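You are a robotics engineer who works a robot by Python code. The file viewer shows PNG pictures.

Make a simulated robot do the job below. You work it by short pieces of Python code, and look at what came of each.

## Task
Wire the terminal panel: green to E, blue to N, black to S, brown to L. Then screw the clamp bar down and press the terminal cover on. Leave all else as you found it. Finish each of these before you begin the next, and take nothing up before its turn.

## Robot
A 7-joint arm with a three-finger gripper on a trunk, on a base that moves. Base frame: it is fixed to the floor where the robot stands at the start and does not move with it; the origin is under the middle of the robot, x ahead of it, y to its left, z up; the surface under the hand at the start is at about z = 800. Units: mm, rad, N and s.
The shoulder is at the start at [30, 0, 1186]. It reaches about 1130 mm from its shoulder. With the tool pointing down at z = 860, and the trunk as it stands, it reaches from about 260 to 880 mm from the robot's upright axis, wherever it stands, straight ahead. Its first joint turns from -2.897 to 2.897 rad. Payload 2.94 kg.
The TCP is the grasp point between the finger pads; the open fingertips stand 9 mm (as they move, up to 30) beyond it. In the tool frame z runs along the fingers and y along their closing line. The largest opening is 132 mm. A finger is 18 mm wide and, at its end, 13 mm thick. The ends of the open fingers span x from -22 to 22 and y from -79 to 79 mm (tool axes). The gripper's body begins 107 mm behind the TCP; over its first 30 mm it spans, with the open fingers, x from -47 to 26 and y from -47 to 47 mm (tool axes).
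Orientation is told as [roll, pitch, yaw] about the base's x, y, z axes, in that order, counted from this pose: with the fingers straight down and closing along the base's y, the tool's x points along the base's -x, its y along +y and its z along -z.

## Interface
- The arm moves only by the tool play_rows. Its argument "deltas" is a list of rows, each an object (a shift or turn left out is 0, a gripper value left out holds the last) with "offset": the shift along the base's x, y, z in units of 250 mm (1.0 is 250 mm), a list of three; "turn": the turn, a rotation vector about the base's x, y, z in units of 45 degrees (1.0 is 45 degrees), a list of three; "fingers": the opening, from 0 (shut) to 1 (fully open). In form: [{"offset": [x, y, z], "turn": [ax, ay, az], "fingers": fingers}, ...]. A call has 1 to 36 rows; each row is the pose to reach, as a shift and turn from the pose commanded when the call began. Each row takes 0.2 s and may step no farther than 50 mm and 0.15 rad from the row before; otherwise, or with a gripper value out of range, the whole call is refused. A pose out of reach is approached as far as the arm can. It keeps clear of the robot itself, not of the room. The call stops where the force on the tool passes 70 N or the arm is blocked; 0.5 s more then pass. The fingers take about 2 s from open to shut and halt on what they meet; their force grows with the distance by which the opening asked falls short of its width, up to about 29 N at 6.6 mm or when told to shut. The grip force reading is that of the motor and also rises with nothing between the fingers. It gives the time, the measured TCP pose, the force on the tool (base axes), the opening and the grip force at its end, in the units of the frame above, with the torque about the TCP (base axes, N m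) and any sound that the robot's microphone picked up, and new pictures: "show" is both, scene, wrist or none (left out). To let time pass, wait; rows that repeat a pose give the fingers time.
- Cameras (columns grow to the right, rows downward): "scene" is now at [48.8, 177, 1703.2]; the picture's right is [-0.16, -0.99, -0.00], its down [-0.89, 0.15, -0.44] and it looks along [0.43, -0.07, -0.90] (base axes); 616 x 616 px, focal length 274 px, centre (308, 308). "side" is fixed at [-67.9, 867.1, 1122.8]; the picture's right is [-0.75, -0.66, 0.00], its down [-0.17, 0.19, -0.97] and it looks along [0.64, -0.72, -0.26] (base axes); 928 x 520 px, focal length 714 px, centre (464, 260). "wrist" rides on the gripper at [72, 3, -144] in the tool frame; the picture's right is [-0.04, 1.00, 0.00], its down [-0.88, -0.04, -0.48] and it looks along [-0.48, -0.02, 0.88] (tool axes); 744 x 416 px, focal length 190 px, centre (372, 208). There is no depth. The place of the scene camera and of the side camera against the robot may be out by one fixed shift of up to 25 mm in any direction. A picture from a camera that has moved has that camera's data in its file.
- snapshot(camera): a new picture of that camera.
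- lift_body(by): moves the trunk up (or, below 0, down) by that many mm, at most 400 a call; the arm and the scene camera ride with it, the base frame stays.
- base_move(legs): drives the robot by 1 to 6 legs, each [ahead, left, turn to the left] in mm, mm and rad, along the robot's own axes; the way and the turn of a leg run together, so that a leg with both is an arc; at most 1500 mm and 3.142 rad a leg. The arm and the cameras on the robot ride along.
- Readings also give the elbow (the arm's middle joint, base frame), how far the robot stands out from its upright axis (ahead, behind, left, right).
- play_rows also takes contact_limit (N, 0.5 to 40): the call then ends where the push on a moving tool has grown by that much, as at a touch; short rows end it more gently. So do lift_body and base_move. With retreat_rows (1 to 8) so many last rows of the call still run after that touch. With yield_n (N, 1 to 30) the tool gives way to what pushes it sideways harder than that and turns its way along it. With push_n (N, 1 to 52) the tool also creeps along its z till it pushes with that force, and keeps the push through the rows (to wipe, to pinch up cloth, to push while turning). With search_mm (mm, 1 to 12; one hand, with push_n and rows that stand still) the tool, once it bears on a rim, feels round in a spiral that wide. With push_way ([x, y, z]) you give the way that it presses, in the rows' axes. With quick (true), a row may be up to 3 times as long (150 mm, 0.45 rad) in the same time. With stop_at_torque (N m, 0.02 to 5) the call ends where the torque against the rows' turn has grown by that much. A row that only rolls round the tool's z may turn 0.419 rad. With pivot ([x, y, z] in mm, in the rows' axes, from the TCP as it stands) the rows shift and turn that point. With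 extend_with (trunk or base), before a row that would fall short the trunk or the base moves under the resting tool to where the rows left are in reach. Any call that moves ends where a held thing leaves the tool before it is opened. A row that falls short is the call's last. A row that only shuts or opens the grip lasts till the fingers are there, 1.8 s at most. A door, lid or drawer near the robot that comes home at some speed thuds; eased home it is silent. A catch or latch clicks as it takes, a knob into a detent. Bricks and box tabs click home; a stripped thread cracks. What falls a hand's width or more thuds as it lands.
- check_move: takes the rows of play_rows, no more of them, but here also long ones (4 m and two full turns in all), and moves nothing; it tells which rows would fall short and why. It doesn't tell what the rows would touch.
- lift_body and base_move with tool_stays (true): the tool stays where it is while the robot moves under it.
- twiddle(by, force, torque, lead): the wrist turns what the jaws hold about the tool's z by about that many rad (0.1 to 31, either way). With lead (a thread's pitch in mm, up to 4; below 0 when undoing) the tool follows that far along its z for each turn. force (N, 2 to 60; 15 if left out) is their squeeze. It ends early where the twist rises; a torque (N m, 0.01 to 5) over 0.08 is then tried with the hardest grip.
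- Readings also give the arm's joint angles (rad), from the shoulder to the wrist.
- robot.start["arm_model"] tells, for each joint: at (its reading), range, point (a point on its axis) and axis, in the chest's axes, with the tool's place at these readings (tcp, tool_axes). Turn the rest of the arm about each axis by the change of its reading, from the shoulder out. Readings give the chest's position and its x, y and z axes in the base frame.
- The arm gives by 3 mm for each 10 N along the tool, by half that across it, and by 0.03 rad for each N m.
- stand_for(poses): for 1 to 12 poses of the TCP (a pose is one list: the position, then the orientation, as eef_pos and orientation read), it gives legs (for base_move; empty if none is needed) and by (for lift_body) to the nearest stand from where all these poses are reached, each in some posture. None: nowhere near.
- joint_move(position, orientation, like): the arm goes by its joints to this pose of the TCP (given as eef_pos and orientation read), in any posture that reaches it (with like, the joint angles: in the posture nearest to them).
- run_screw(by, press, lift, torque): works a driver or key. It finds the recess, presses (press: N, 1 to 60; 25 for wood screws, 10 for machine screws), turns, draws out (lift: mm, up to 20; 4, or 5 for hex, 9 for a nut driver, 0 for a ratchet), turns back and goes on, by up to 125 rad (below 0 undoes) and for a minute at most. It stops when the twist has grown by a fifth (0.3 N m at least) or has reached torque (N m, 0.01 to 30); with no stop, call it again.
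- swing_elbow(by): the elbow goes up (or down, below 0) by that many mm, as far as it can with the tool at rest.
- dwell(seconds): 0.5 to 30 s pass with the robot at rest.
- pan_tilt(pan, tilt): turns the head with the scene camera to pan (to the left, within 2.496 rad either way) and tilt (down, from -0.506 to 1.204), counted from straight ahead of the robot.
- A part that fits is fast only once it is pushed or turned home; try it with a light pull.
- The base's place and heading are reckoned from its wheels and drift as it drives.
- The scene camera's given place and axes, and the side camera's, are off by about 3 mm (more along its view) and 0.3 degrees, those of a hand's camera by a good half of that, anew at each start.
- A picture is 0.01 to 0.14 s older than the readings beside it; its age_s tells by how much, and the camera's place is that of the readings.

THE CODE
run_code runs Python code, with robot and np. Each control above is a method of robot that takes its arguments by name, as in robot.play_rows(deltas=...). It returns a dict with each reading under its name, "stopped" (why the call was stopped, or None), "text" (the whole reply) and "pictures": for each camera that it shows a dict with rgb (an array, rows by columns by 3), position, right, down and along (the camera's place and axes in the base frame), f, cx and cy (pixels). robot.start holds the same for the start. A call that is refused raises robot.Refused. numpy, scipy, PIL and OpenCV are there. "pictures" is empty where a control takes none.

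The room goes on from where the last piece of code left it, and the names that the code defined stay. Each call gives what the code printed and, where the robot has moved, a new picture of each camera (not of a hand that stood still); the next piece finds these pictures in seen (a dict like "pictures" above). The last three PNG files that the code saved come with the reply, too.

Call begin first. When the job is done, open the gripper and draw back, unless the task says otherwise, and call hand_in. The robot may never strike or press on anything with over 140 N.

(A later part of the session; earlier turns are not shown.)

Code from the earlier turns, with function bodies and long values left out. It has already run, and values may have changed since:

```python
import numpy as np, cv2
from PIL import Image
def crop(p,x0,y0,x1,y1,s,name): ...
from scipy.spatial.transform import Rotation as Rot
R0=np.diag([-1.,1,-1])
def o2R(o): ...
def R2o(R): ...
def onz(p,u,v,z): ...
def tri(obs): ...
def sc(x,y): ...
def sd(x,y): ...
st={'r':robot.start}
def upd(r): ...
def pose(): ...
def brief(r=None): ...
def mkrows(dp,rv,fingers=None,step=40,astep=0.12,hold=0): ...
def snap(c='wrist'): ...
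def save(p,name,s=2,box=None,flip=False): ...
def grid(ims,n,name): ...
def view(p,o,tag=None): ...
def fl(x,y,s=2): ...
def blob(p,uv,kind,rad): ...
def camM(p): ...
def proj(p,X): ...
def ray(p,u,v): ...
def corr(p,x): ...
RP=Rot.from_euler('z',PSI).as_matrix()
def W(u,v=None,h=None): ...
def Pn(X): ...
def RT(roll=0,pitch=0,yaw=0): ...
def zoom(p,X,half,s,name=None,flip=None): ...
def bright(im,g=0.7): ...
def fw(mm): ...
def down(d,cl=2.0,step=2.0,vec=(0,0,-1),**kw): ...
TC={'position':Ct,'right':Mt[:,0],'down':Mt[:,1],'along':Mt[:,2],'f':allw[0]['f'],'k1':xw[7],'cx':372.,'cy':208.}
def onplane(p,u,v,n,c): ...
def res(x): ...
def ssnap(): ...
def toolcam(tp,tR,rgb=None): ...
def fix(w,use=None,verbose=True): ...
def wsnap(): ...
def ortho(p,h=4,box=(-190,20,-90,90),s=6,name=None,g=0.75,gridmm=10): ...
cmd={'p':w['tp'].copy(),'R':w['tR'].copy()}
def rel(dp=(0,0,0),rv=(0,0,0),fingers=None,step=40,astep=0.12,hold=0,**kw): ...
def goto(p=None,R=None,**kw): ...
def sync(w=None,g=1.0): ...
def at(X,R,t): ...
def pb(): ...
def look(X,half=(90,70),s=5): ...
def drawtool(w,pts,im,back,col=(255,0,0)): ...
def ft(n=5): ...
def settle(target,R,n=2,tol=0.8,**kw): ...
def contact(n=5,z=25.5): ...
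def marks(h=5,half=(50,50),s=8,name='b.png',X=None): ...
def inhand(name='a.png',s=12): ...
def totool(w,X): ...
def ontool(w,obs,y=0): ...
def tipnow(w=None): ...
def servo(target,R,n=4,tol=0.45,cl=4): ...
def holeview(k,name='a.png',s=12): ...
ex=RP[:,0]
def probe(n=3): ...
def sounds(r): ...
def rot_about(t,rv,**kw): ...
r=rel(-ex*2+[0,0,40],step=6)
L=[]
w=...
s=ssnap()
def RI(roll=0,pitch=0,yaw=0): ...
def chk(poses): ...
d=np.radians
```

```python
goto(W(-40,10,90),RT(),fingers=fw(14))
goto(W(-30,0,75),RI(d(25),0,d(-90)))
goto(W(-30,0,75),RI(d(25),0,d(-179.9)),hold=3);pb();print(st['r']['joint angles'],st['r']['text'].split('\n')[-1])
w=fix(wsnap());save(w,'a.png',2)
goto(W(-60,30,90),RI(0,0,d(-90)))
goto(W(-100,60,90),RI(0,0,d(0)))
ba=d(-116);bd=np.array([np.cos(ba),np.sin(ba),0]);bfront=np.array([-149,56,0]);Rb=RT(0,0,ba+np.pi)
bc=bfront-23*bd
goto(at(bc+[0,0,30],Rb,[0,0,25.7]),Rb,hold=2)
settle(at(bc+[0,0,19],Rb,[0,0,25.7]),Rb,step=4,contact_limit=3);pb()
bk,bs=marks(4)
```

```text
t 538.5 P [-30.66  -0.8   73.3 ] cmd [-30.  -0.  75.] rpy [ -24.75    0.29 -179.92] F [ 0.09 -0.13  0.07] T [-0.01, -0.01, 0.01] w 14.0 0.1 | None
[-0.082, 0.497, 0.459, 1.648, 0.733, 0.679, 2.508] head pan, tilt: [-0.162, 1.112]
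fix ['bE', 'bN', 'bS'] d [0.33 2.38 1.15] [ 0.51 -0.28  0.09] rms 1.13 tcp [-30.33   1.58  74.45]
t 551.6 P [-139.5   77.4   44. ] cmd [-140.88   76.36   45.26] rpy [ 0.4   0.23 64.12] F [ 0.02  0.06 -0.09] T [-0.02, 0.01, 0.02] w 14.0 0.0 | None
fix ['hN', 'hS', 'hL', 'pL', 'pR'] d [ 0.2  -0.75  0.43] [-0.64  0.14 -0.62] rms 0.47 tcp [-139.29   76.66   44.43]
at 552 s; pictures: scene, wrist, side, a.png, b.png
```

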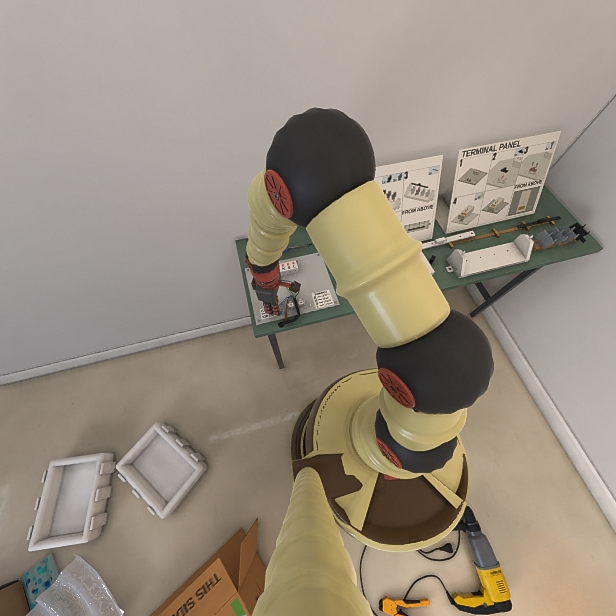

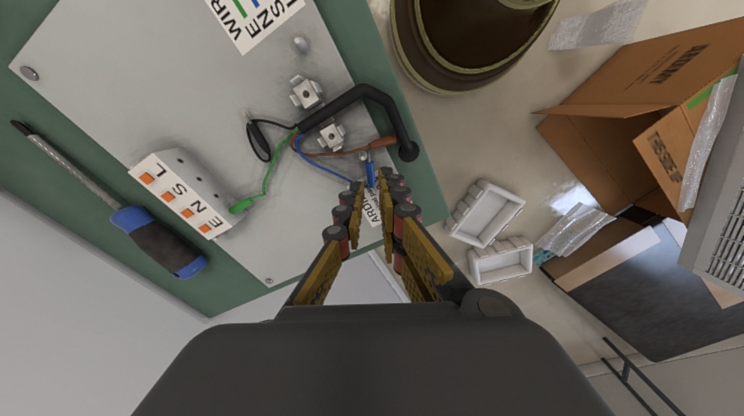

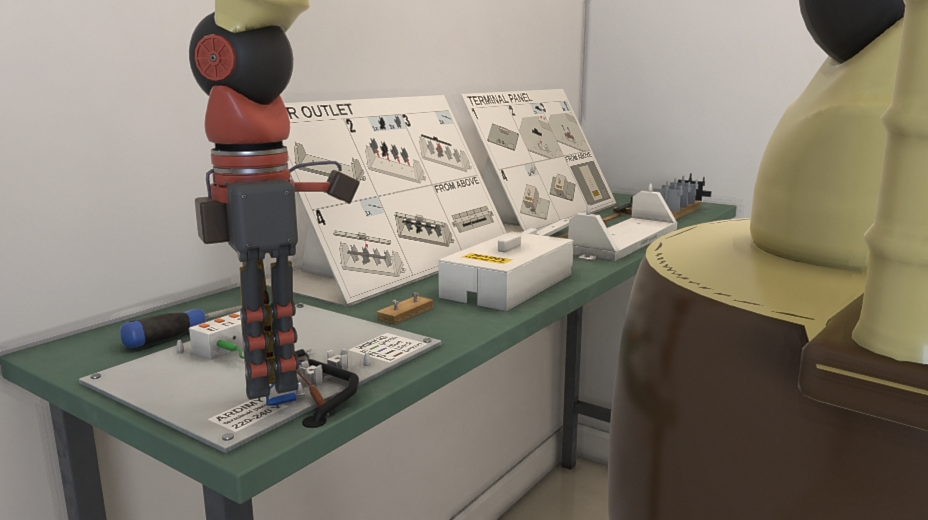

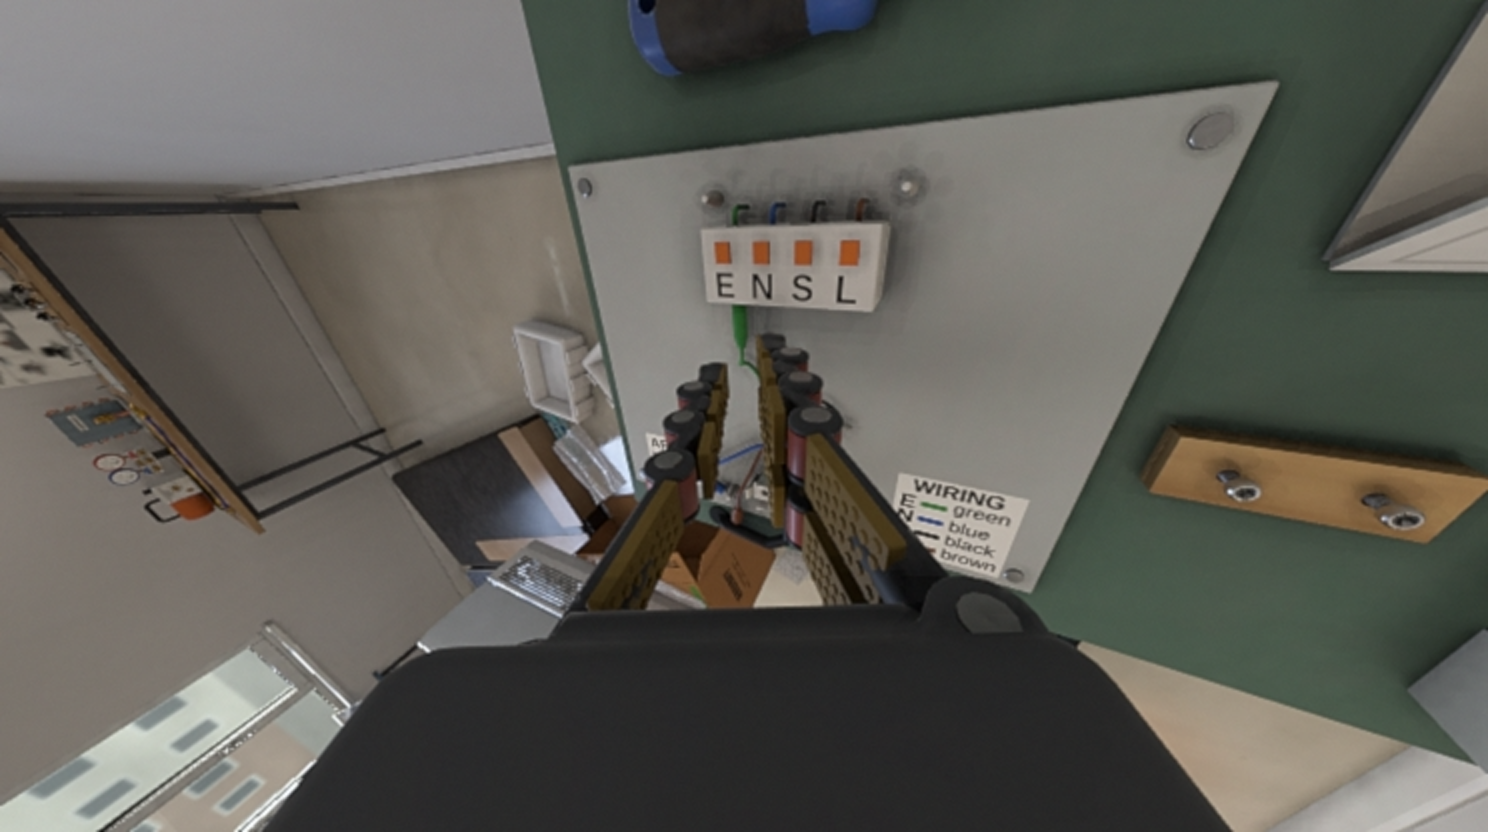

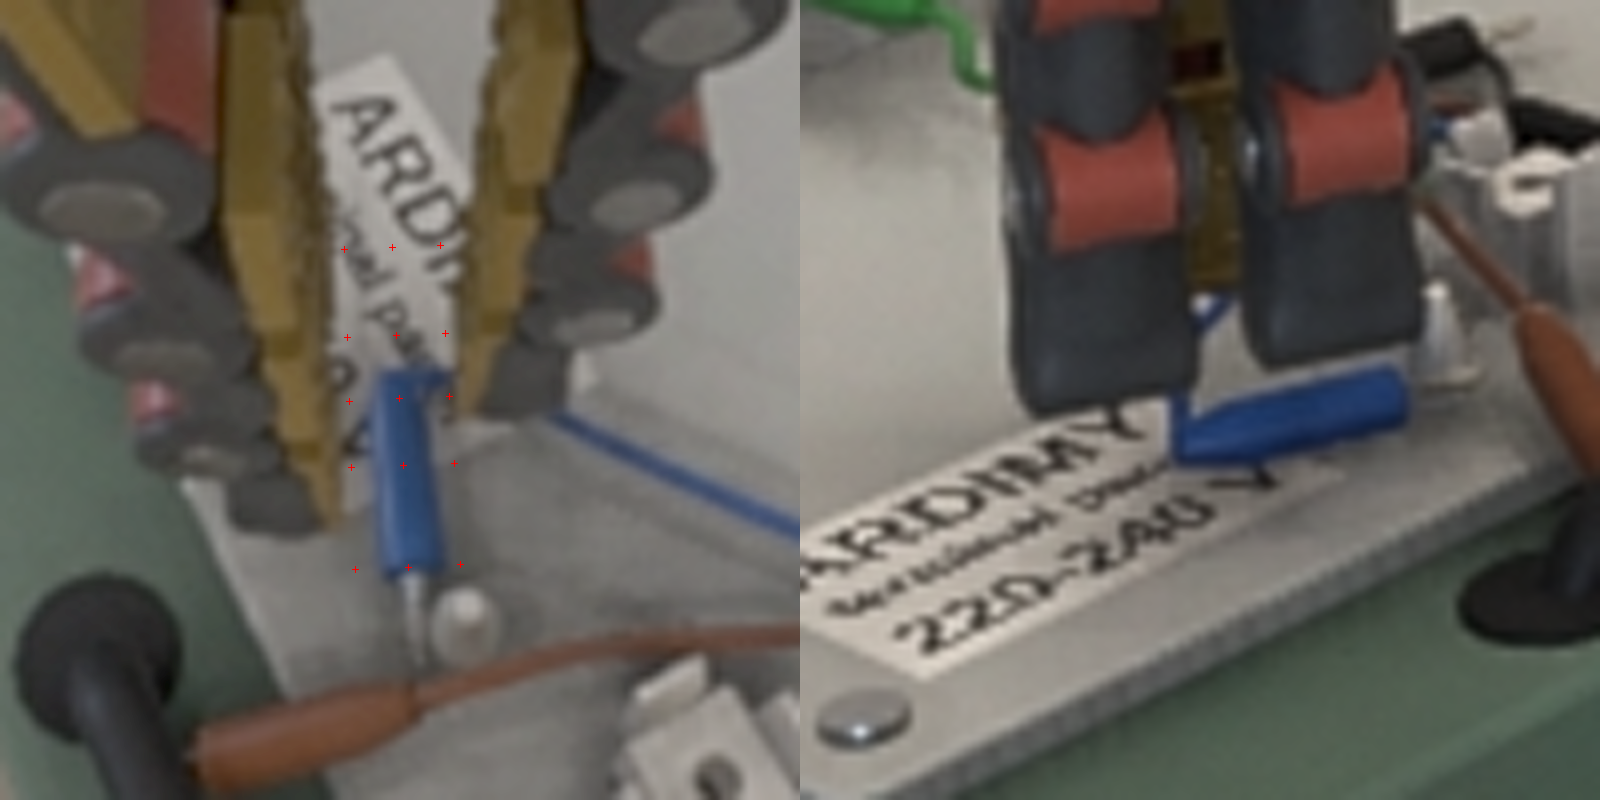

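```python
rel(RP@(-bd*0.7)+[0,0,-18.5],step=2,contact_limit=3,hold=2);pb()
bk,bs=marks(4,name='a.png')
```

```text
t 558.1 P [-140.46   75.89   29.5 ] cmd [-140.46   75.89   29.5 ] rpy [ 0.4   0.23 64.12] F [-1.23 -1.18  1.4 ] T [-0.02, -0.07, 0.03] w 14.0 0.0 | stopped in row 11: the force on the tool changed by as much as was ask
fix ['hN', 'hS', 'hL', 'pL', 'pR'] d [ 1.16  0.64 -0.24] [-0.08  1.58 -0.78] rms 0.69 tcp [-139.29   76.54   29.26]
at 558 s; pictures: scene, wrist, side, a.png
```

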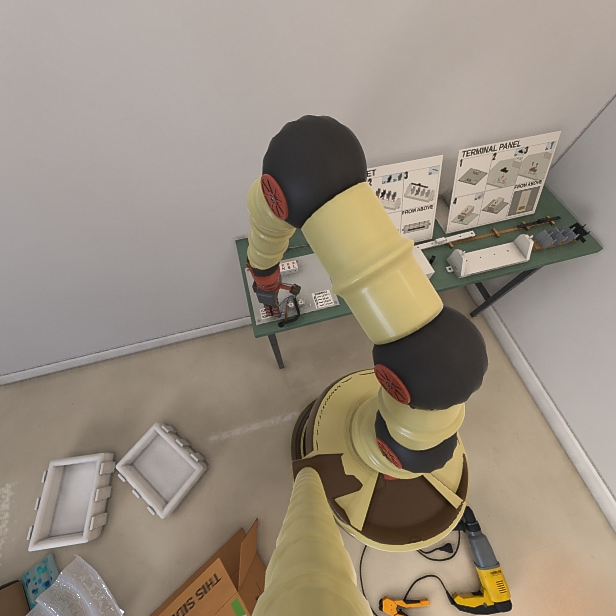

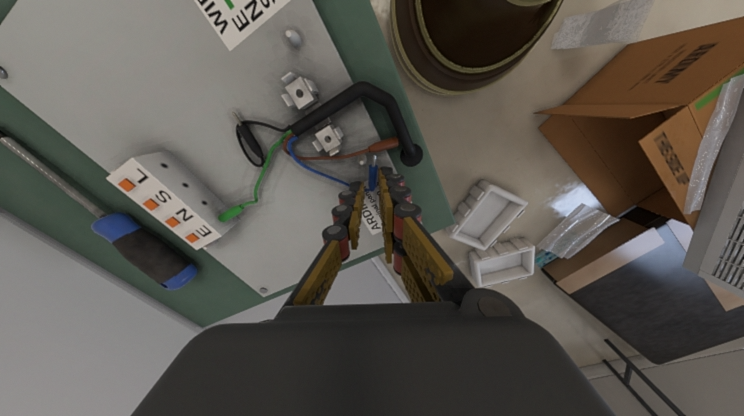

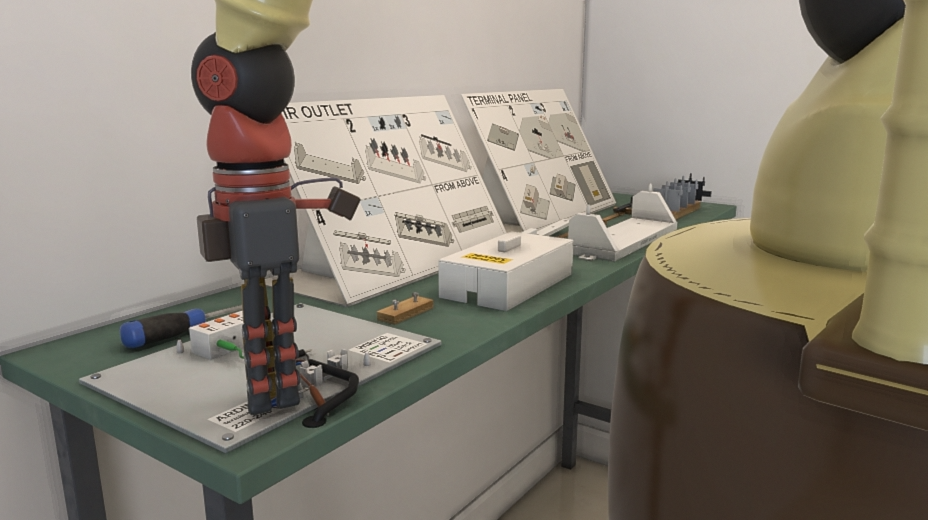

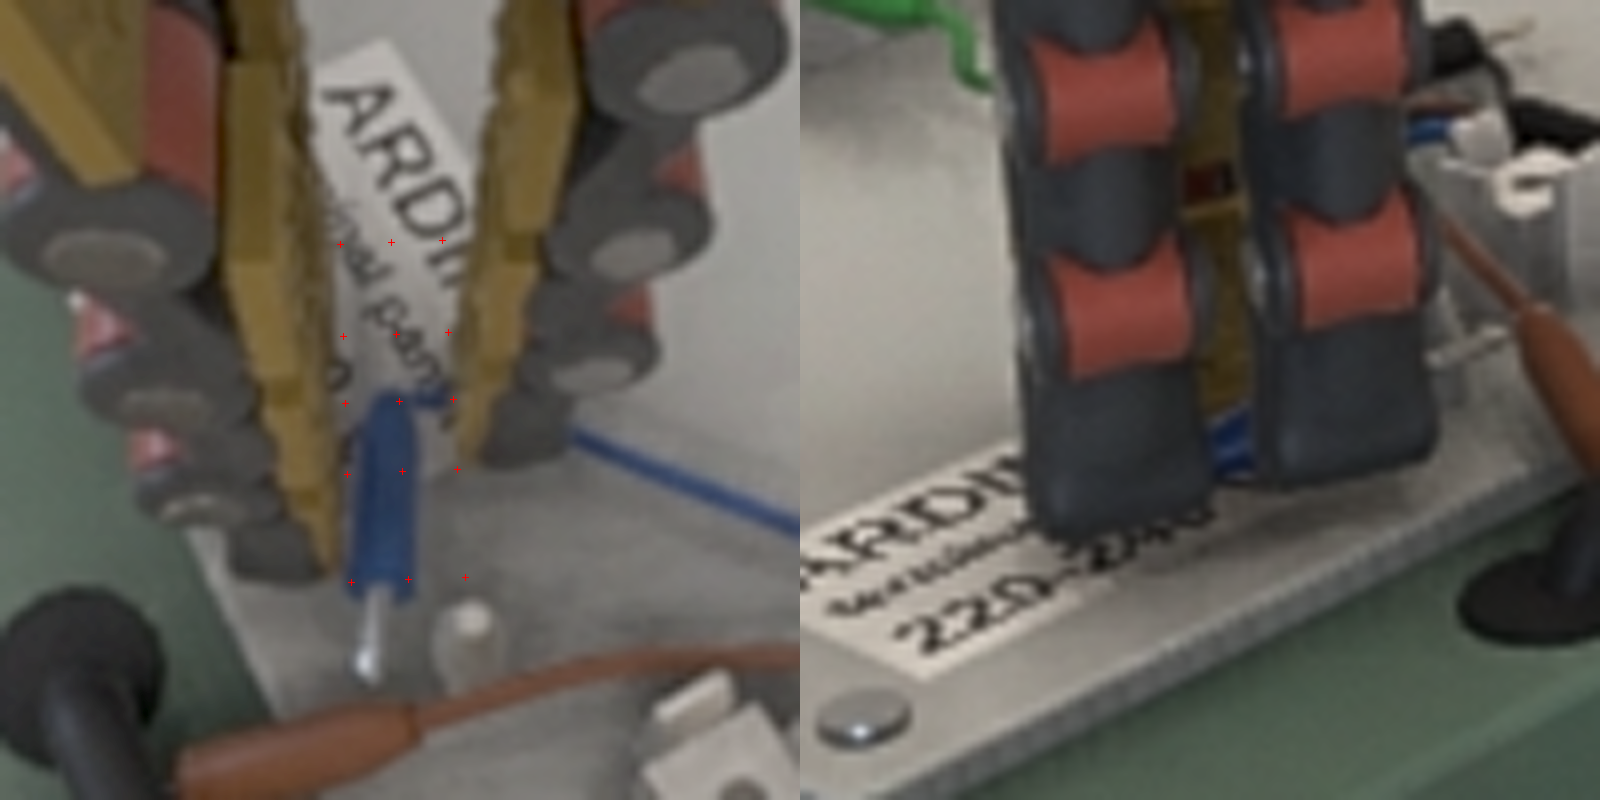

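```python
rel((0,0,-2.5),hold=2);contact(2)
rel(fingers=0,hold=4);pb()
bk,bs=marks(4,name='a.png')
rel((0,0,24),step=4,hold=2);pb()
def inhand(name='a.png',s=12,x=-10):
    w=fix(wsnap());sv=ssnap();c=w['tp']+w['tR']@[x,0,20]
    im,bk=zoom(w,c,(30,36),s);im=bright(im,.6);im2,bs=zoom(sv,c,(45,36),s)
    drawtool(sv,[w['tp']+w['tR']@[x,4,25] for x in(-22,-4,4,22)],im2,bs)
    Image.fromarray(np.hstack([im,im2])).save(name);return w,bk,lambda x,y:bs(x-im.shape[1],y)
w,bk,bs=inhand('b.png',x=12)
```

```text
P [-138.89   75.53   27.7 ] Ftool [ 1.06 -0.21 -5.38] Ttool [67.45 39.24 15.36] contact x,y 2.3 -11.5
t 565.6 P [-139.47   77.7    26.2 ] cmd [-140.46   75.89   27.  ] rpy [ 0.23  0.29 64.12] F [-0.07 -0.67  4.12] T [-0.01, -0.04, -0.04] w 8.6 29.1 | None
fix ['hN', 'pL', 'pR'] d [ 0.73 -1.07  1.55] [-0.48  0.17 -0.51] rms 1.0 tcp [-138.73   76.63   27.75]
t 568.4 P [-138.69   75.51   49.  ] cmd [-140.46   75.89   51.  ] rpy [ 0.34  0.29 64.12] F [ 0.04  0.16 -0.02] T [0.01, 0.03, 0.01] w 8.6 28.8 | None
fix ['hN', 'hS', 'hL', 'pL', 'pR'] d [0.42 0.88 0.69] [-0.38 -0.21 -0.91] rms 0.62 tcp [-138.26   76.39   49.69]
at 569 s; pictures: scene, wrist, side, a.png, b.png
```

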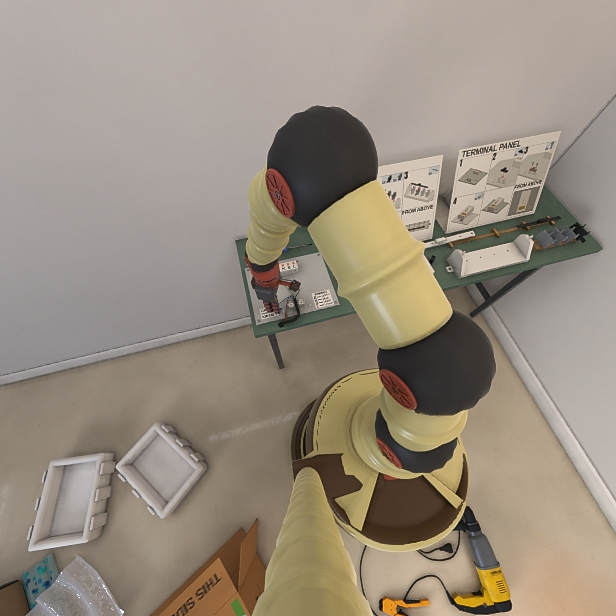

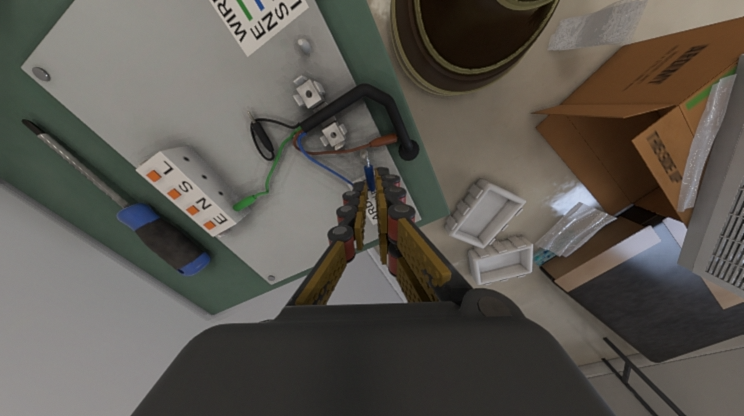

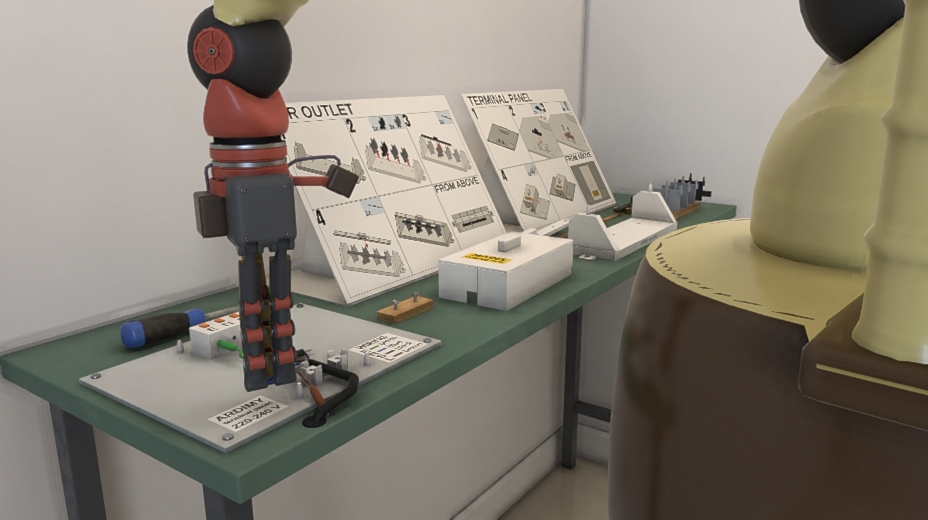

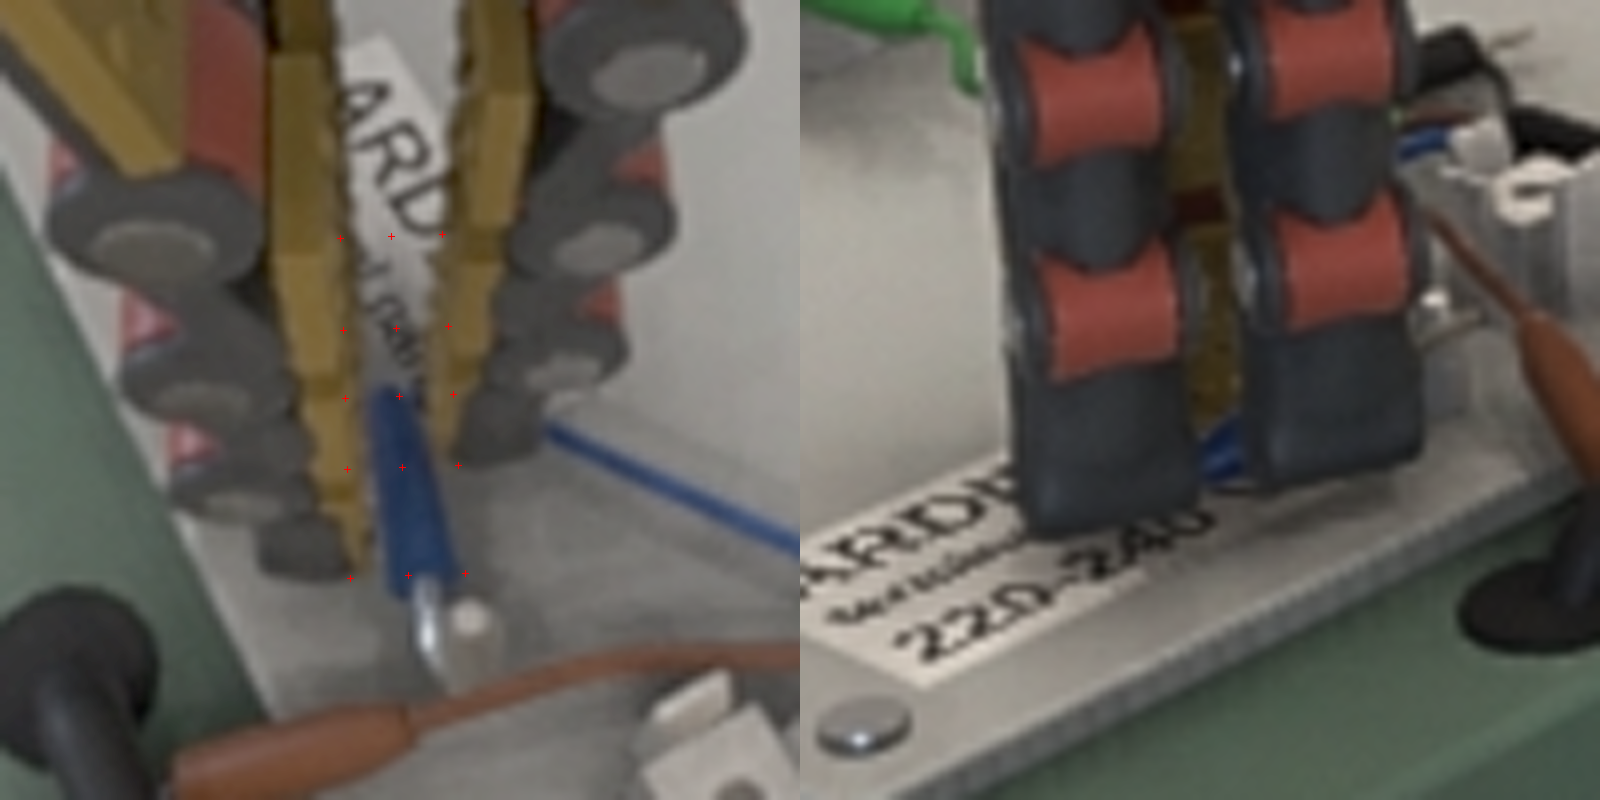

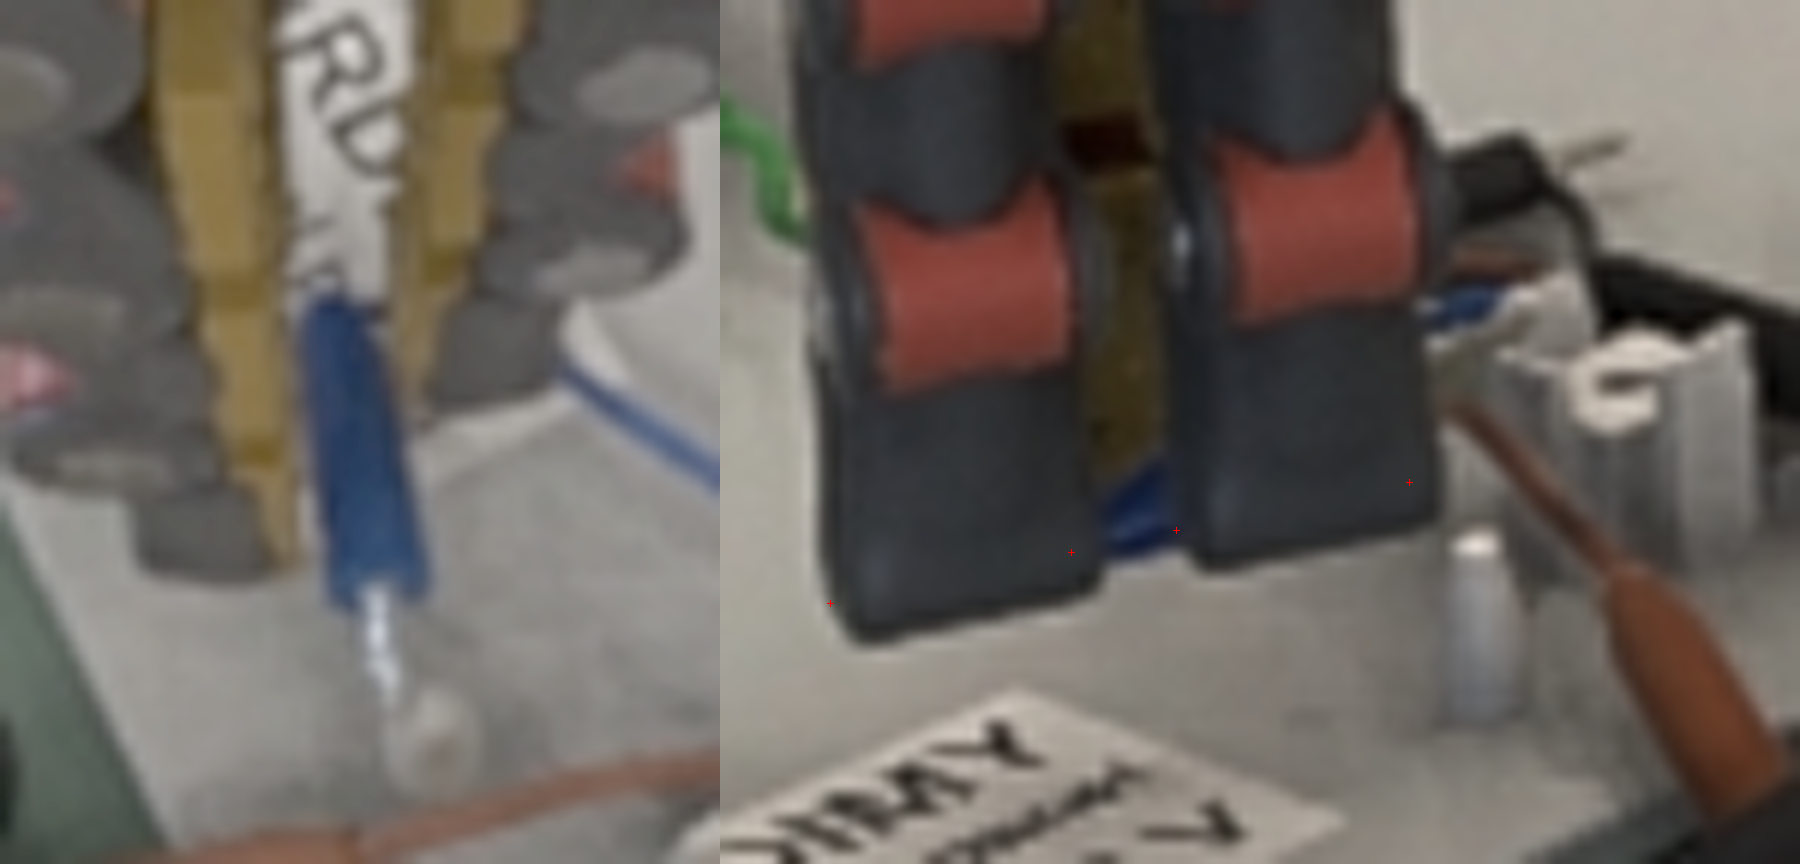

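```python
L=[]
for (u,v,h),y in [((-130,76,60),20),((-105,76,62),-30),((-80,62,62),-85),((-65,40,62),-138)]:
    goto(W(u,v,h),RT(0,0,d(y)),step=4,astep=0.08,hold=2,contact_limit=6);pb()
    L.append(look([u,v,h-25],(50,45),5)[0])
    if st['r']['stopped']: break
grid(L,2,'a.png')
w,bk,bs=inhand('b.png',x=12)
```

```text
t 574.9 P [-128.8   76.8   58.9] cmd [-130.   76.   60.] rpy [ 0.23 -0.06 20.05] F [ 0.13 -0.19  0.01] T [0.01, -0.01, 0.01] w 8.6 29.1 | None
t 577.9 P [-104.76   76.02   62.2 ] cmd [-105.   76.   62.] rpy [ -0.23  -0.06 -29.97] F [ 0.21  0.08 -0.06] T [0.02, 0.01, -0.01] w 8.6 28.3 | None
t 580.9 P [-78.5   62.55  61.4 ] cmd [-80.  62.  62.] rpy [ -0.23  -0.34 -84.8 ] F [0.41 0.02 0.27] T [-0.03, -0.01, -0.02] w 8.6 28.5 | None
t 584.0 P [-65.48  41.7   62.1 ] cmd [-65.  40.  62.] rpy [  -0.06   -0.4  -138.26] F [-0.09  0.09  0.05] T [-0.01, -0.02, 0.02] w 8.6 28.7 | None
fix ['bN', 'bL', 'pR'] d [ 0.88 -0.08 -0.72] [-0.08  0.04  3.24] rms 0.7 tcp [-64.59  41.63  61.38]
at 585 s; pictures: scene, wrist, side, a.png, b.png
```

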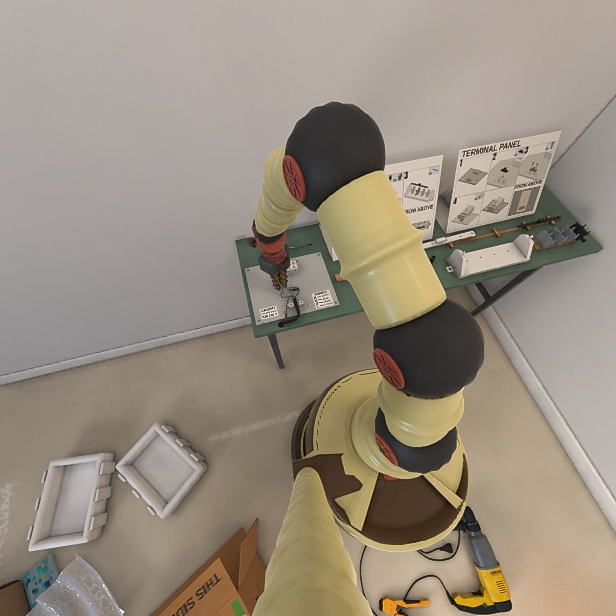

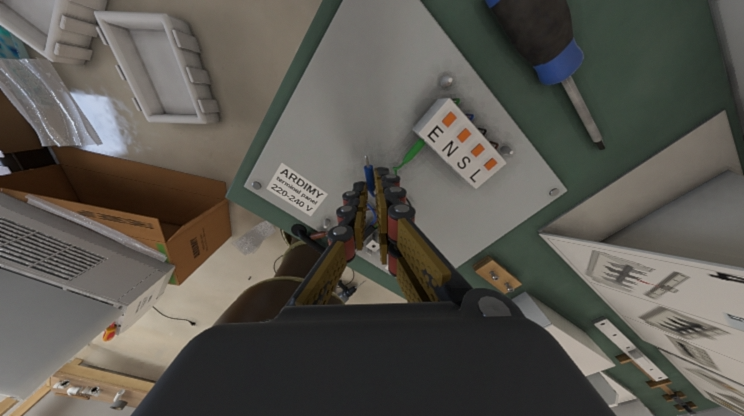

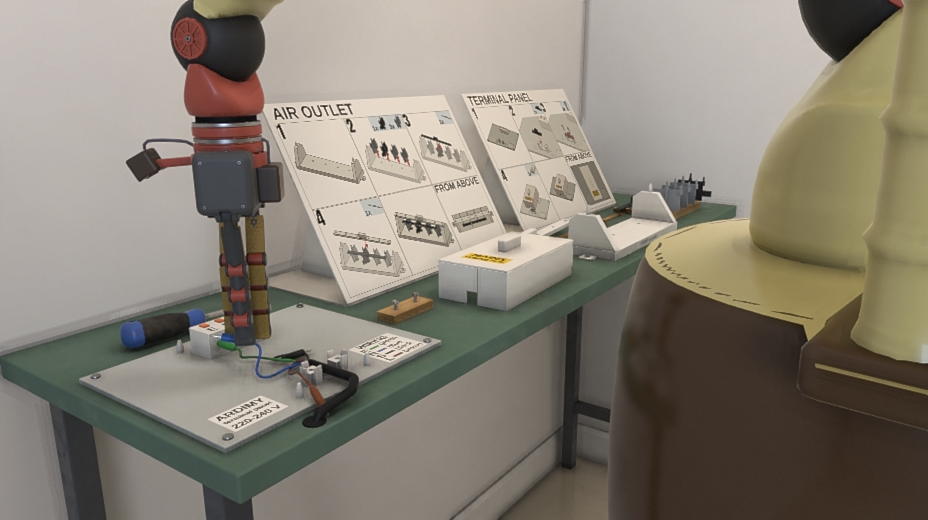

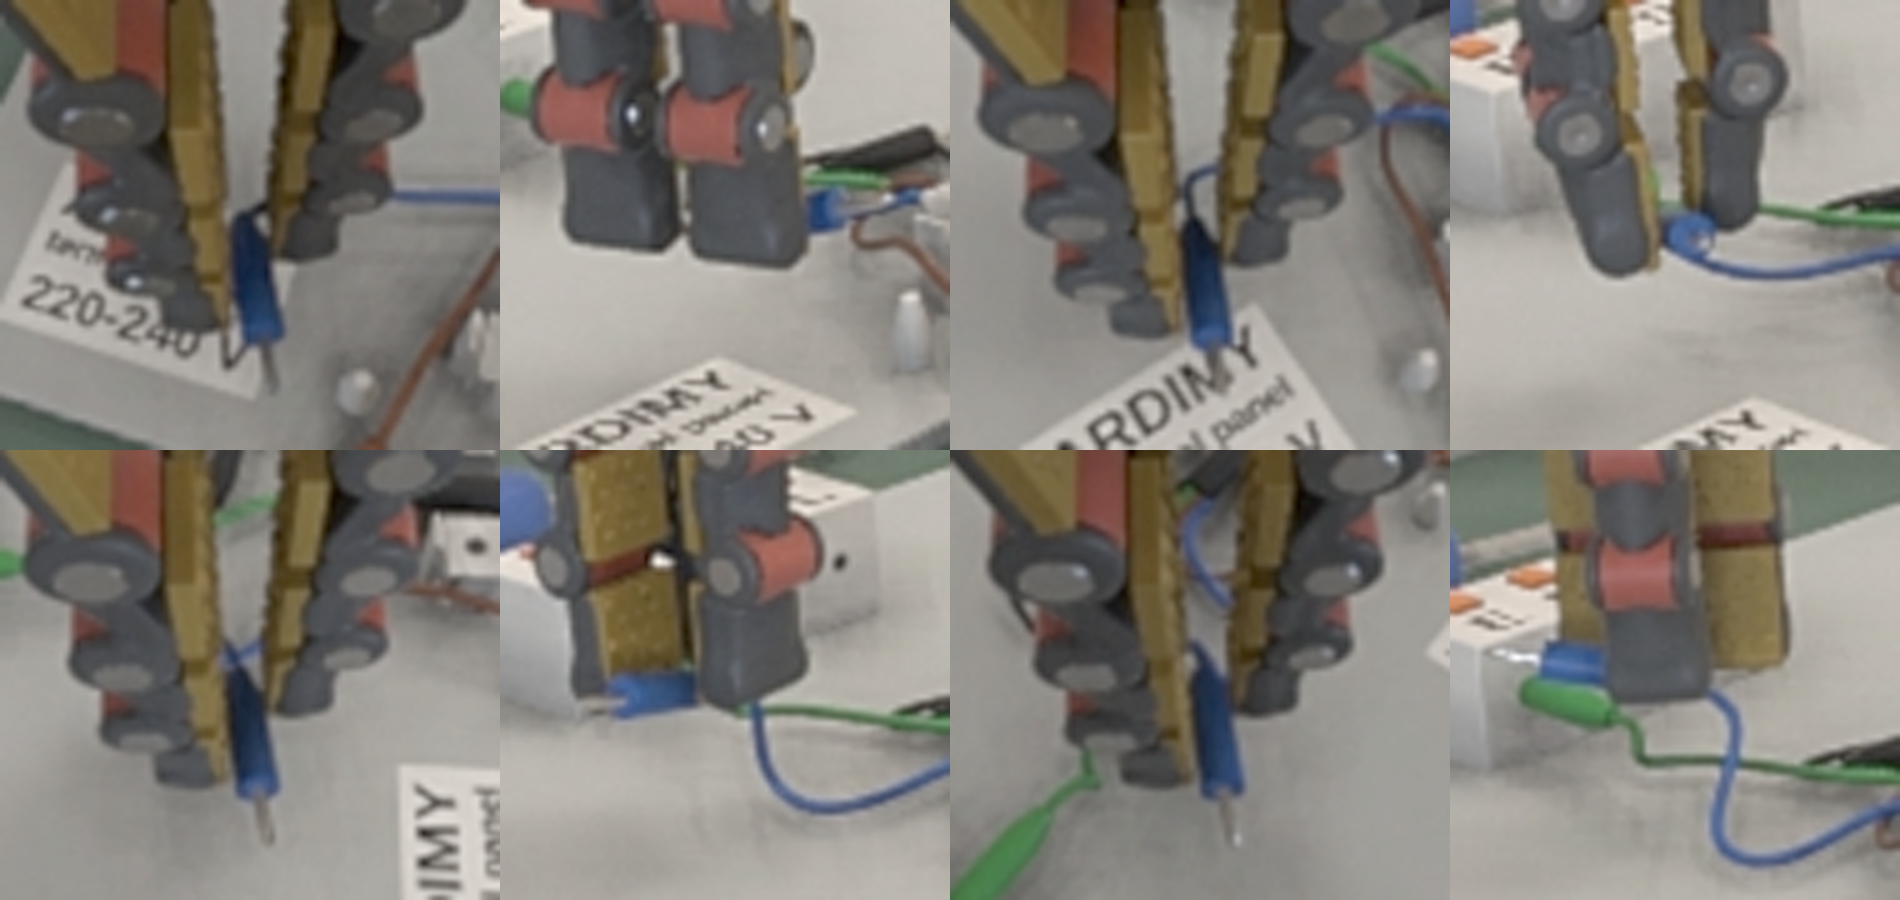

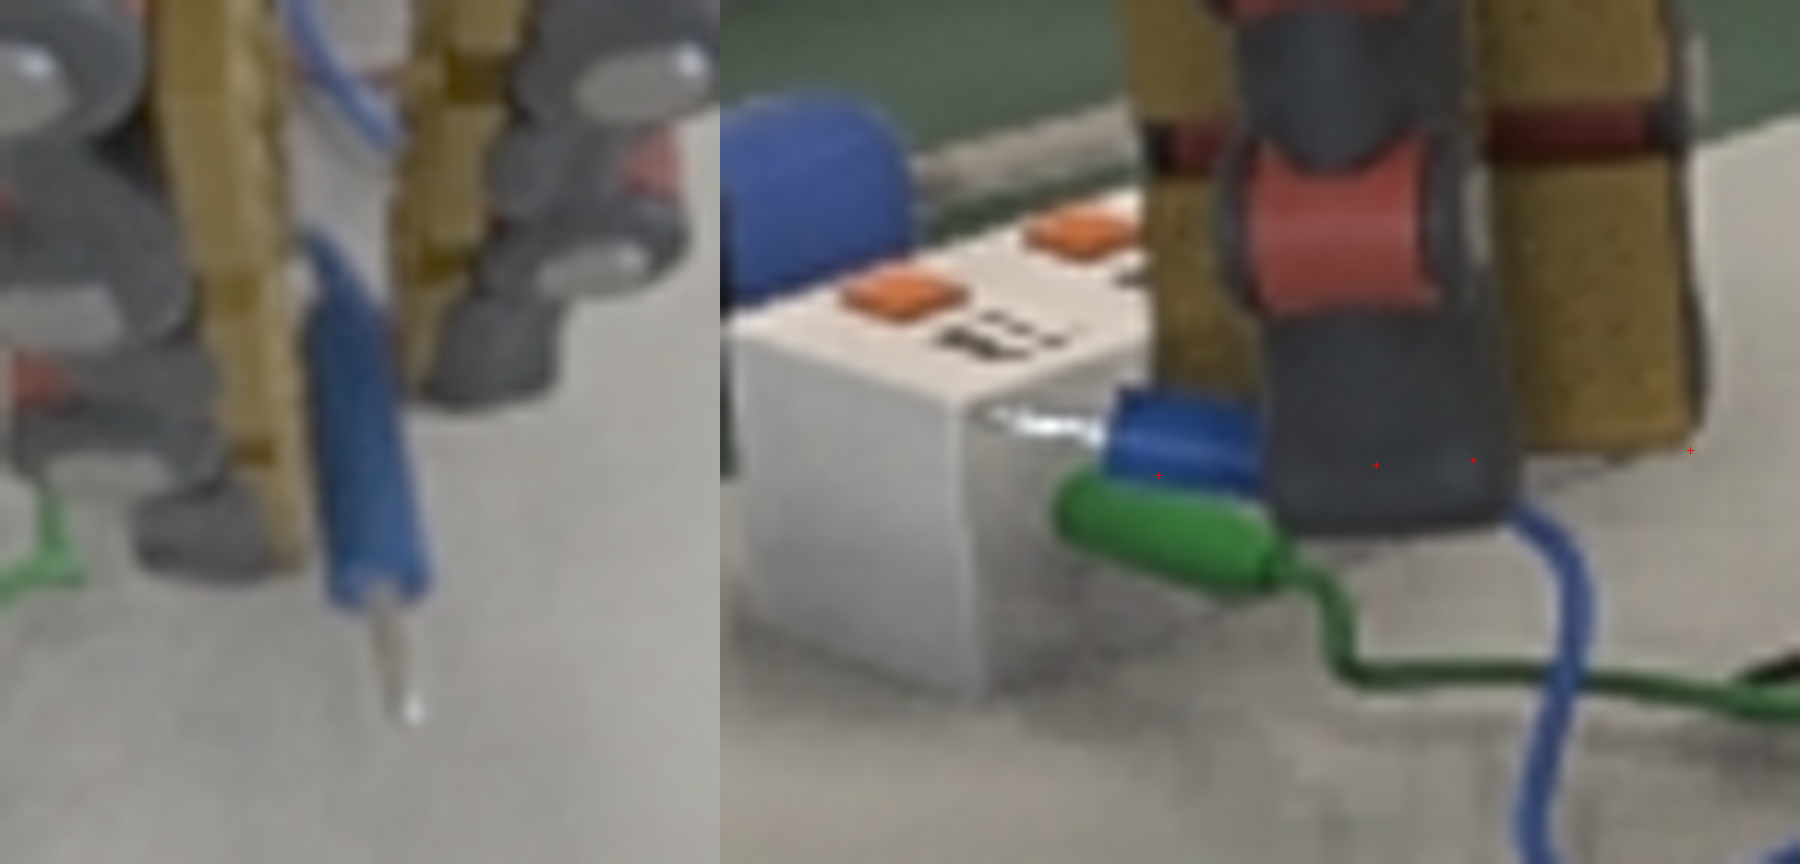

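```python
for n,a,b in [('tip',(416,722),(990,411)),('front',(380,595),(1110,435))]:
    X,e=tri([bk(*a),bs(*b)]);print(n,totool(w,X),e)
print(ontool(w,bs(1120,390),-1.5),ontool(w,bs(1255,403),0),ontool(w,bs(1110,478),-1.5),ontool(w,bs(1255,497),0))
print(onplane(TC,*bk(345,330)[1:],[0,0,1],26),onplane(TC,*bk(360,450)[1:],[0,0,1],24))
```

```text
tip [34.12 -2.99 16.19] [[0.3, 0.9], [-0.8, 0.2]]
front [24.57 -1.2  19.33] [[0.1, 0.3], [-0.3, 0.1]]
[23.04 -1.5  15.15] [12.54 -0.   17.41] [24.57 -1.5  22.94] [13.28 -0.   25.82]
[ 1.11  0.18 26.  ] [12.02 -0.49 24.  ]
at 585 s; pictures: none, as the robot has not moved
```

```python
goto(W(-72,62,45),RT(0,0,d(-138)),step=4,hold=1)
rel((0,0,-20),step=1.5,contact_limit=2.5,hold=2);pb()
rel(fingers=fw(5.5),hold=3);pb()
L=[look([-62,70,6],(45,36),6)[0]]
for i in range(10):
    rel((0,0,-1.2),hold=1);f=contact(1);print('   w',st['r']['grip_width'],st['r']['gripper_force'])
    if i%3==2: L.append(look([-62,70,6],(45,36),6)[0])
    if f[2]<-20: break
L.append(look([-62,70,6],(45,36),6)[0])
grid(L,2,'a.png')
```

```text
t 594.2 P [-70.57  63.44  27.2 ] cmd [-70.57  63.44  27.2 ] rpy [   0.06   -0.63 -138.15] F [ 0.23 -0.73  0.4 ] T [0.0, 0.01, 0.02] w 8.6 29.5 | stopped in row 14: the force on the tool changed by as much as was ask
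t 595.1 P [-70.77  63.46  27.5 ] cmd [-70.57  63.44  27.2 ] rpy [   0.06   -0.69 -138.15] F [-0.25 -0.04  0.33] T [0.0, 0.0, 0.03] w 8.6 7.7 | None
P [-70.71  63.05  27.  ] Ftool [ 0.8  -1.05 -2.75] Ttool [ 17.94  64.61 -20.1 ] contact x,y 16.1 3.3
   w 8.6 7.5
P [-70.61  63.04  27.  ] Ftool [-0.74 -0.21 -4.26] Ttool [-34.29 -22.89   0.35] contact x,y -0.9 9.3
   w 8.6 7.7
P [-70.64  63.75  26.5 ] Ftool [-0.34 -1.2  -6.14] Ttool [ 4.09 63.9  10.03] contact x,y 11.8 4.3
   w 8.6 7.4
P [-70.07  63.39  25.7 ] Ftool [-1.05 -0.73 -7.42] Ttool [ 0.06  0.01 10.  ] contact x,y 3.6 2.5
   w 8.6 10.7
P [-70.06  63.49  24.6 ] Ftool [-1.15  0.47 -9.68] Ttool [-29.64  26.86   0.2 ] contact x,y 5.8 1.8
   w 7.9 10.3
P [-70.37  63.42  24.4 ] Ftool [  0.3    1.44 -12.06] Ttool [-38.38  61.86   0.29] contact x,y 4.5 0.1
   w 8.6 10.6
P [-70.24  63.71  24.2 ] Ftool [ -2.21   1.44 -13.02] Ttool [-7.41  6.68 10.02] contact x,y 4.9 -2.2
   w 8.6 10.4
!! off by [0.3 0.3 6.5]
P [-70.14  63.7   24.1 ] Ftool [ -2.45  -1.15 -17.81] Ttool [34.96  8.78 10.02] contact x,y 4.0 -0.3
   w 8.6 10.2
!! off by [0.3 0.3 7.7]
P [-70.24  63.71  24.1 ] Ftool [ -2.13   0.3  -19.88] Ttool [ 78.08  -3.18 -19.85] contact x,y 2.6 -4.3
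   w 8.6 10.8
!! off by [0.3 0.3 8.9]
P [-70.24  63.71  24.1 ] Ftool [ -2.14   0.67 -19.52] Ttool [ 65.3  -32.18   0.03] contact x,y 1.1 -4.2
   w 8.6 10.4
at 606 s; pictures: scene, wrist, side, a.png
```

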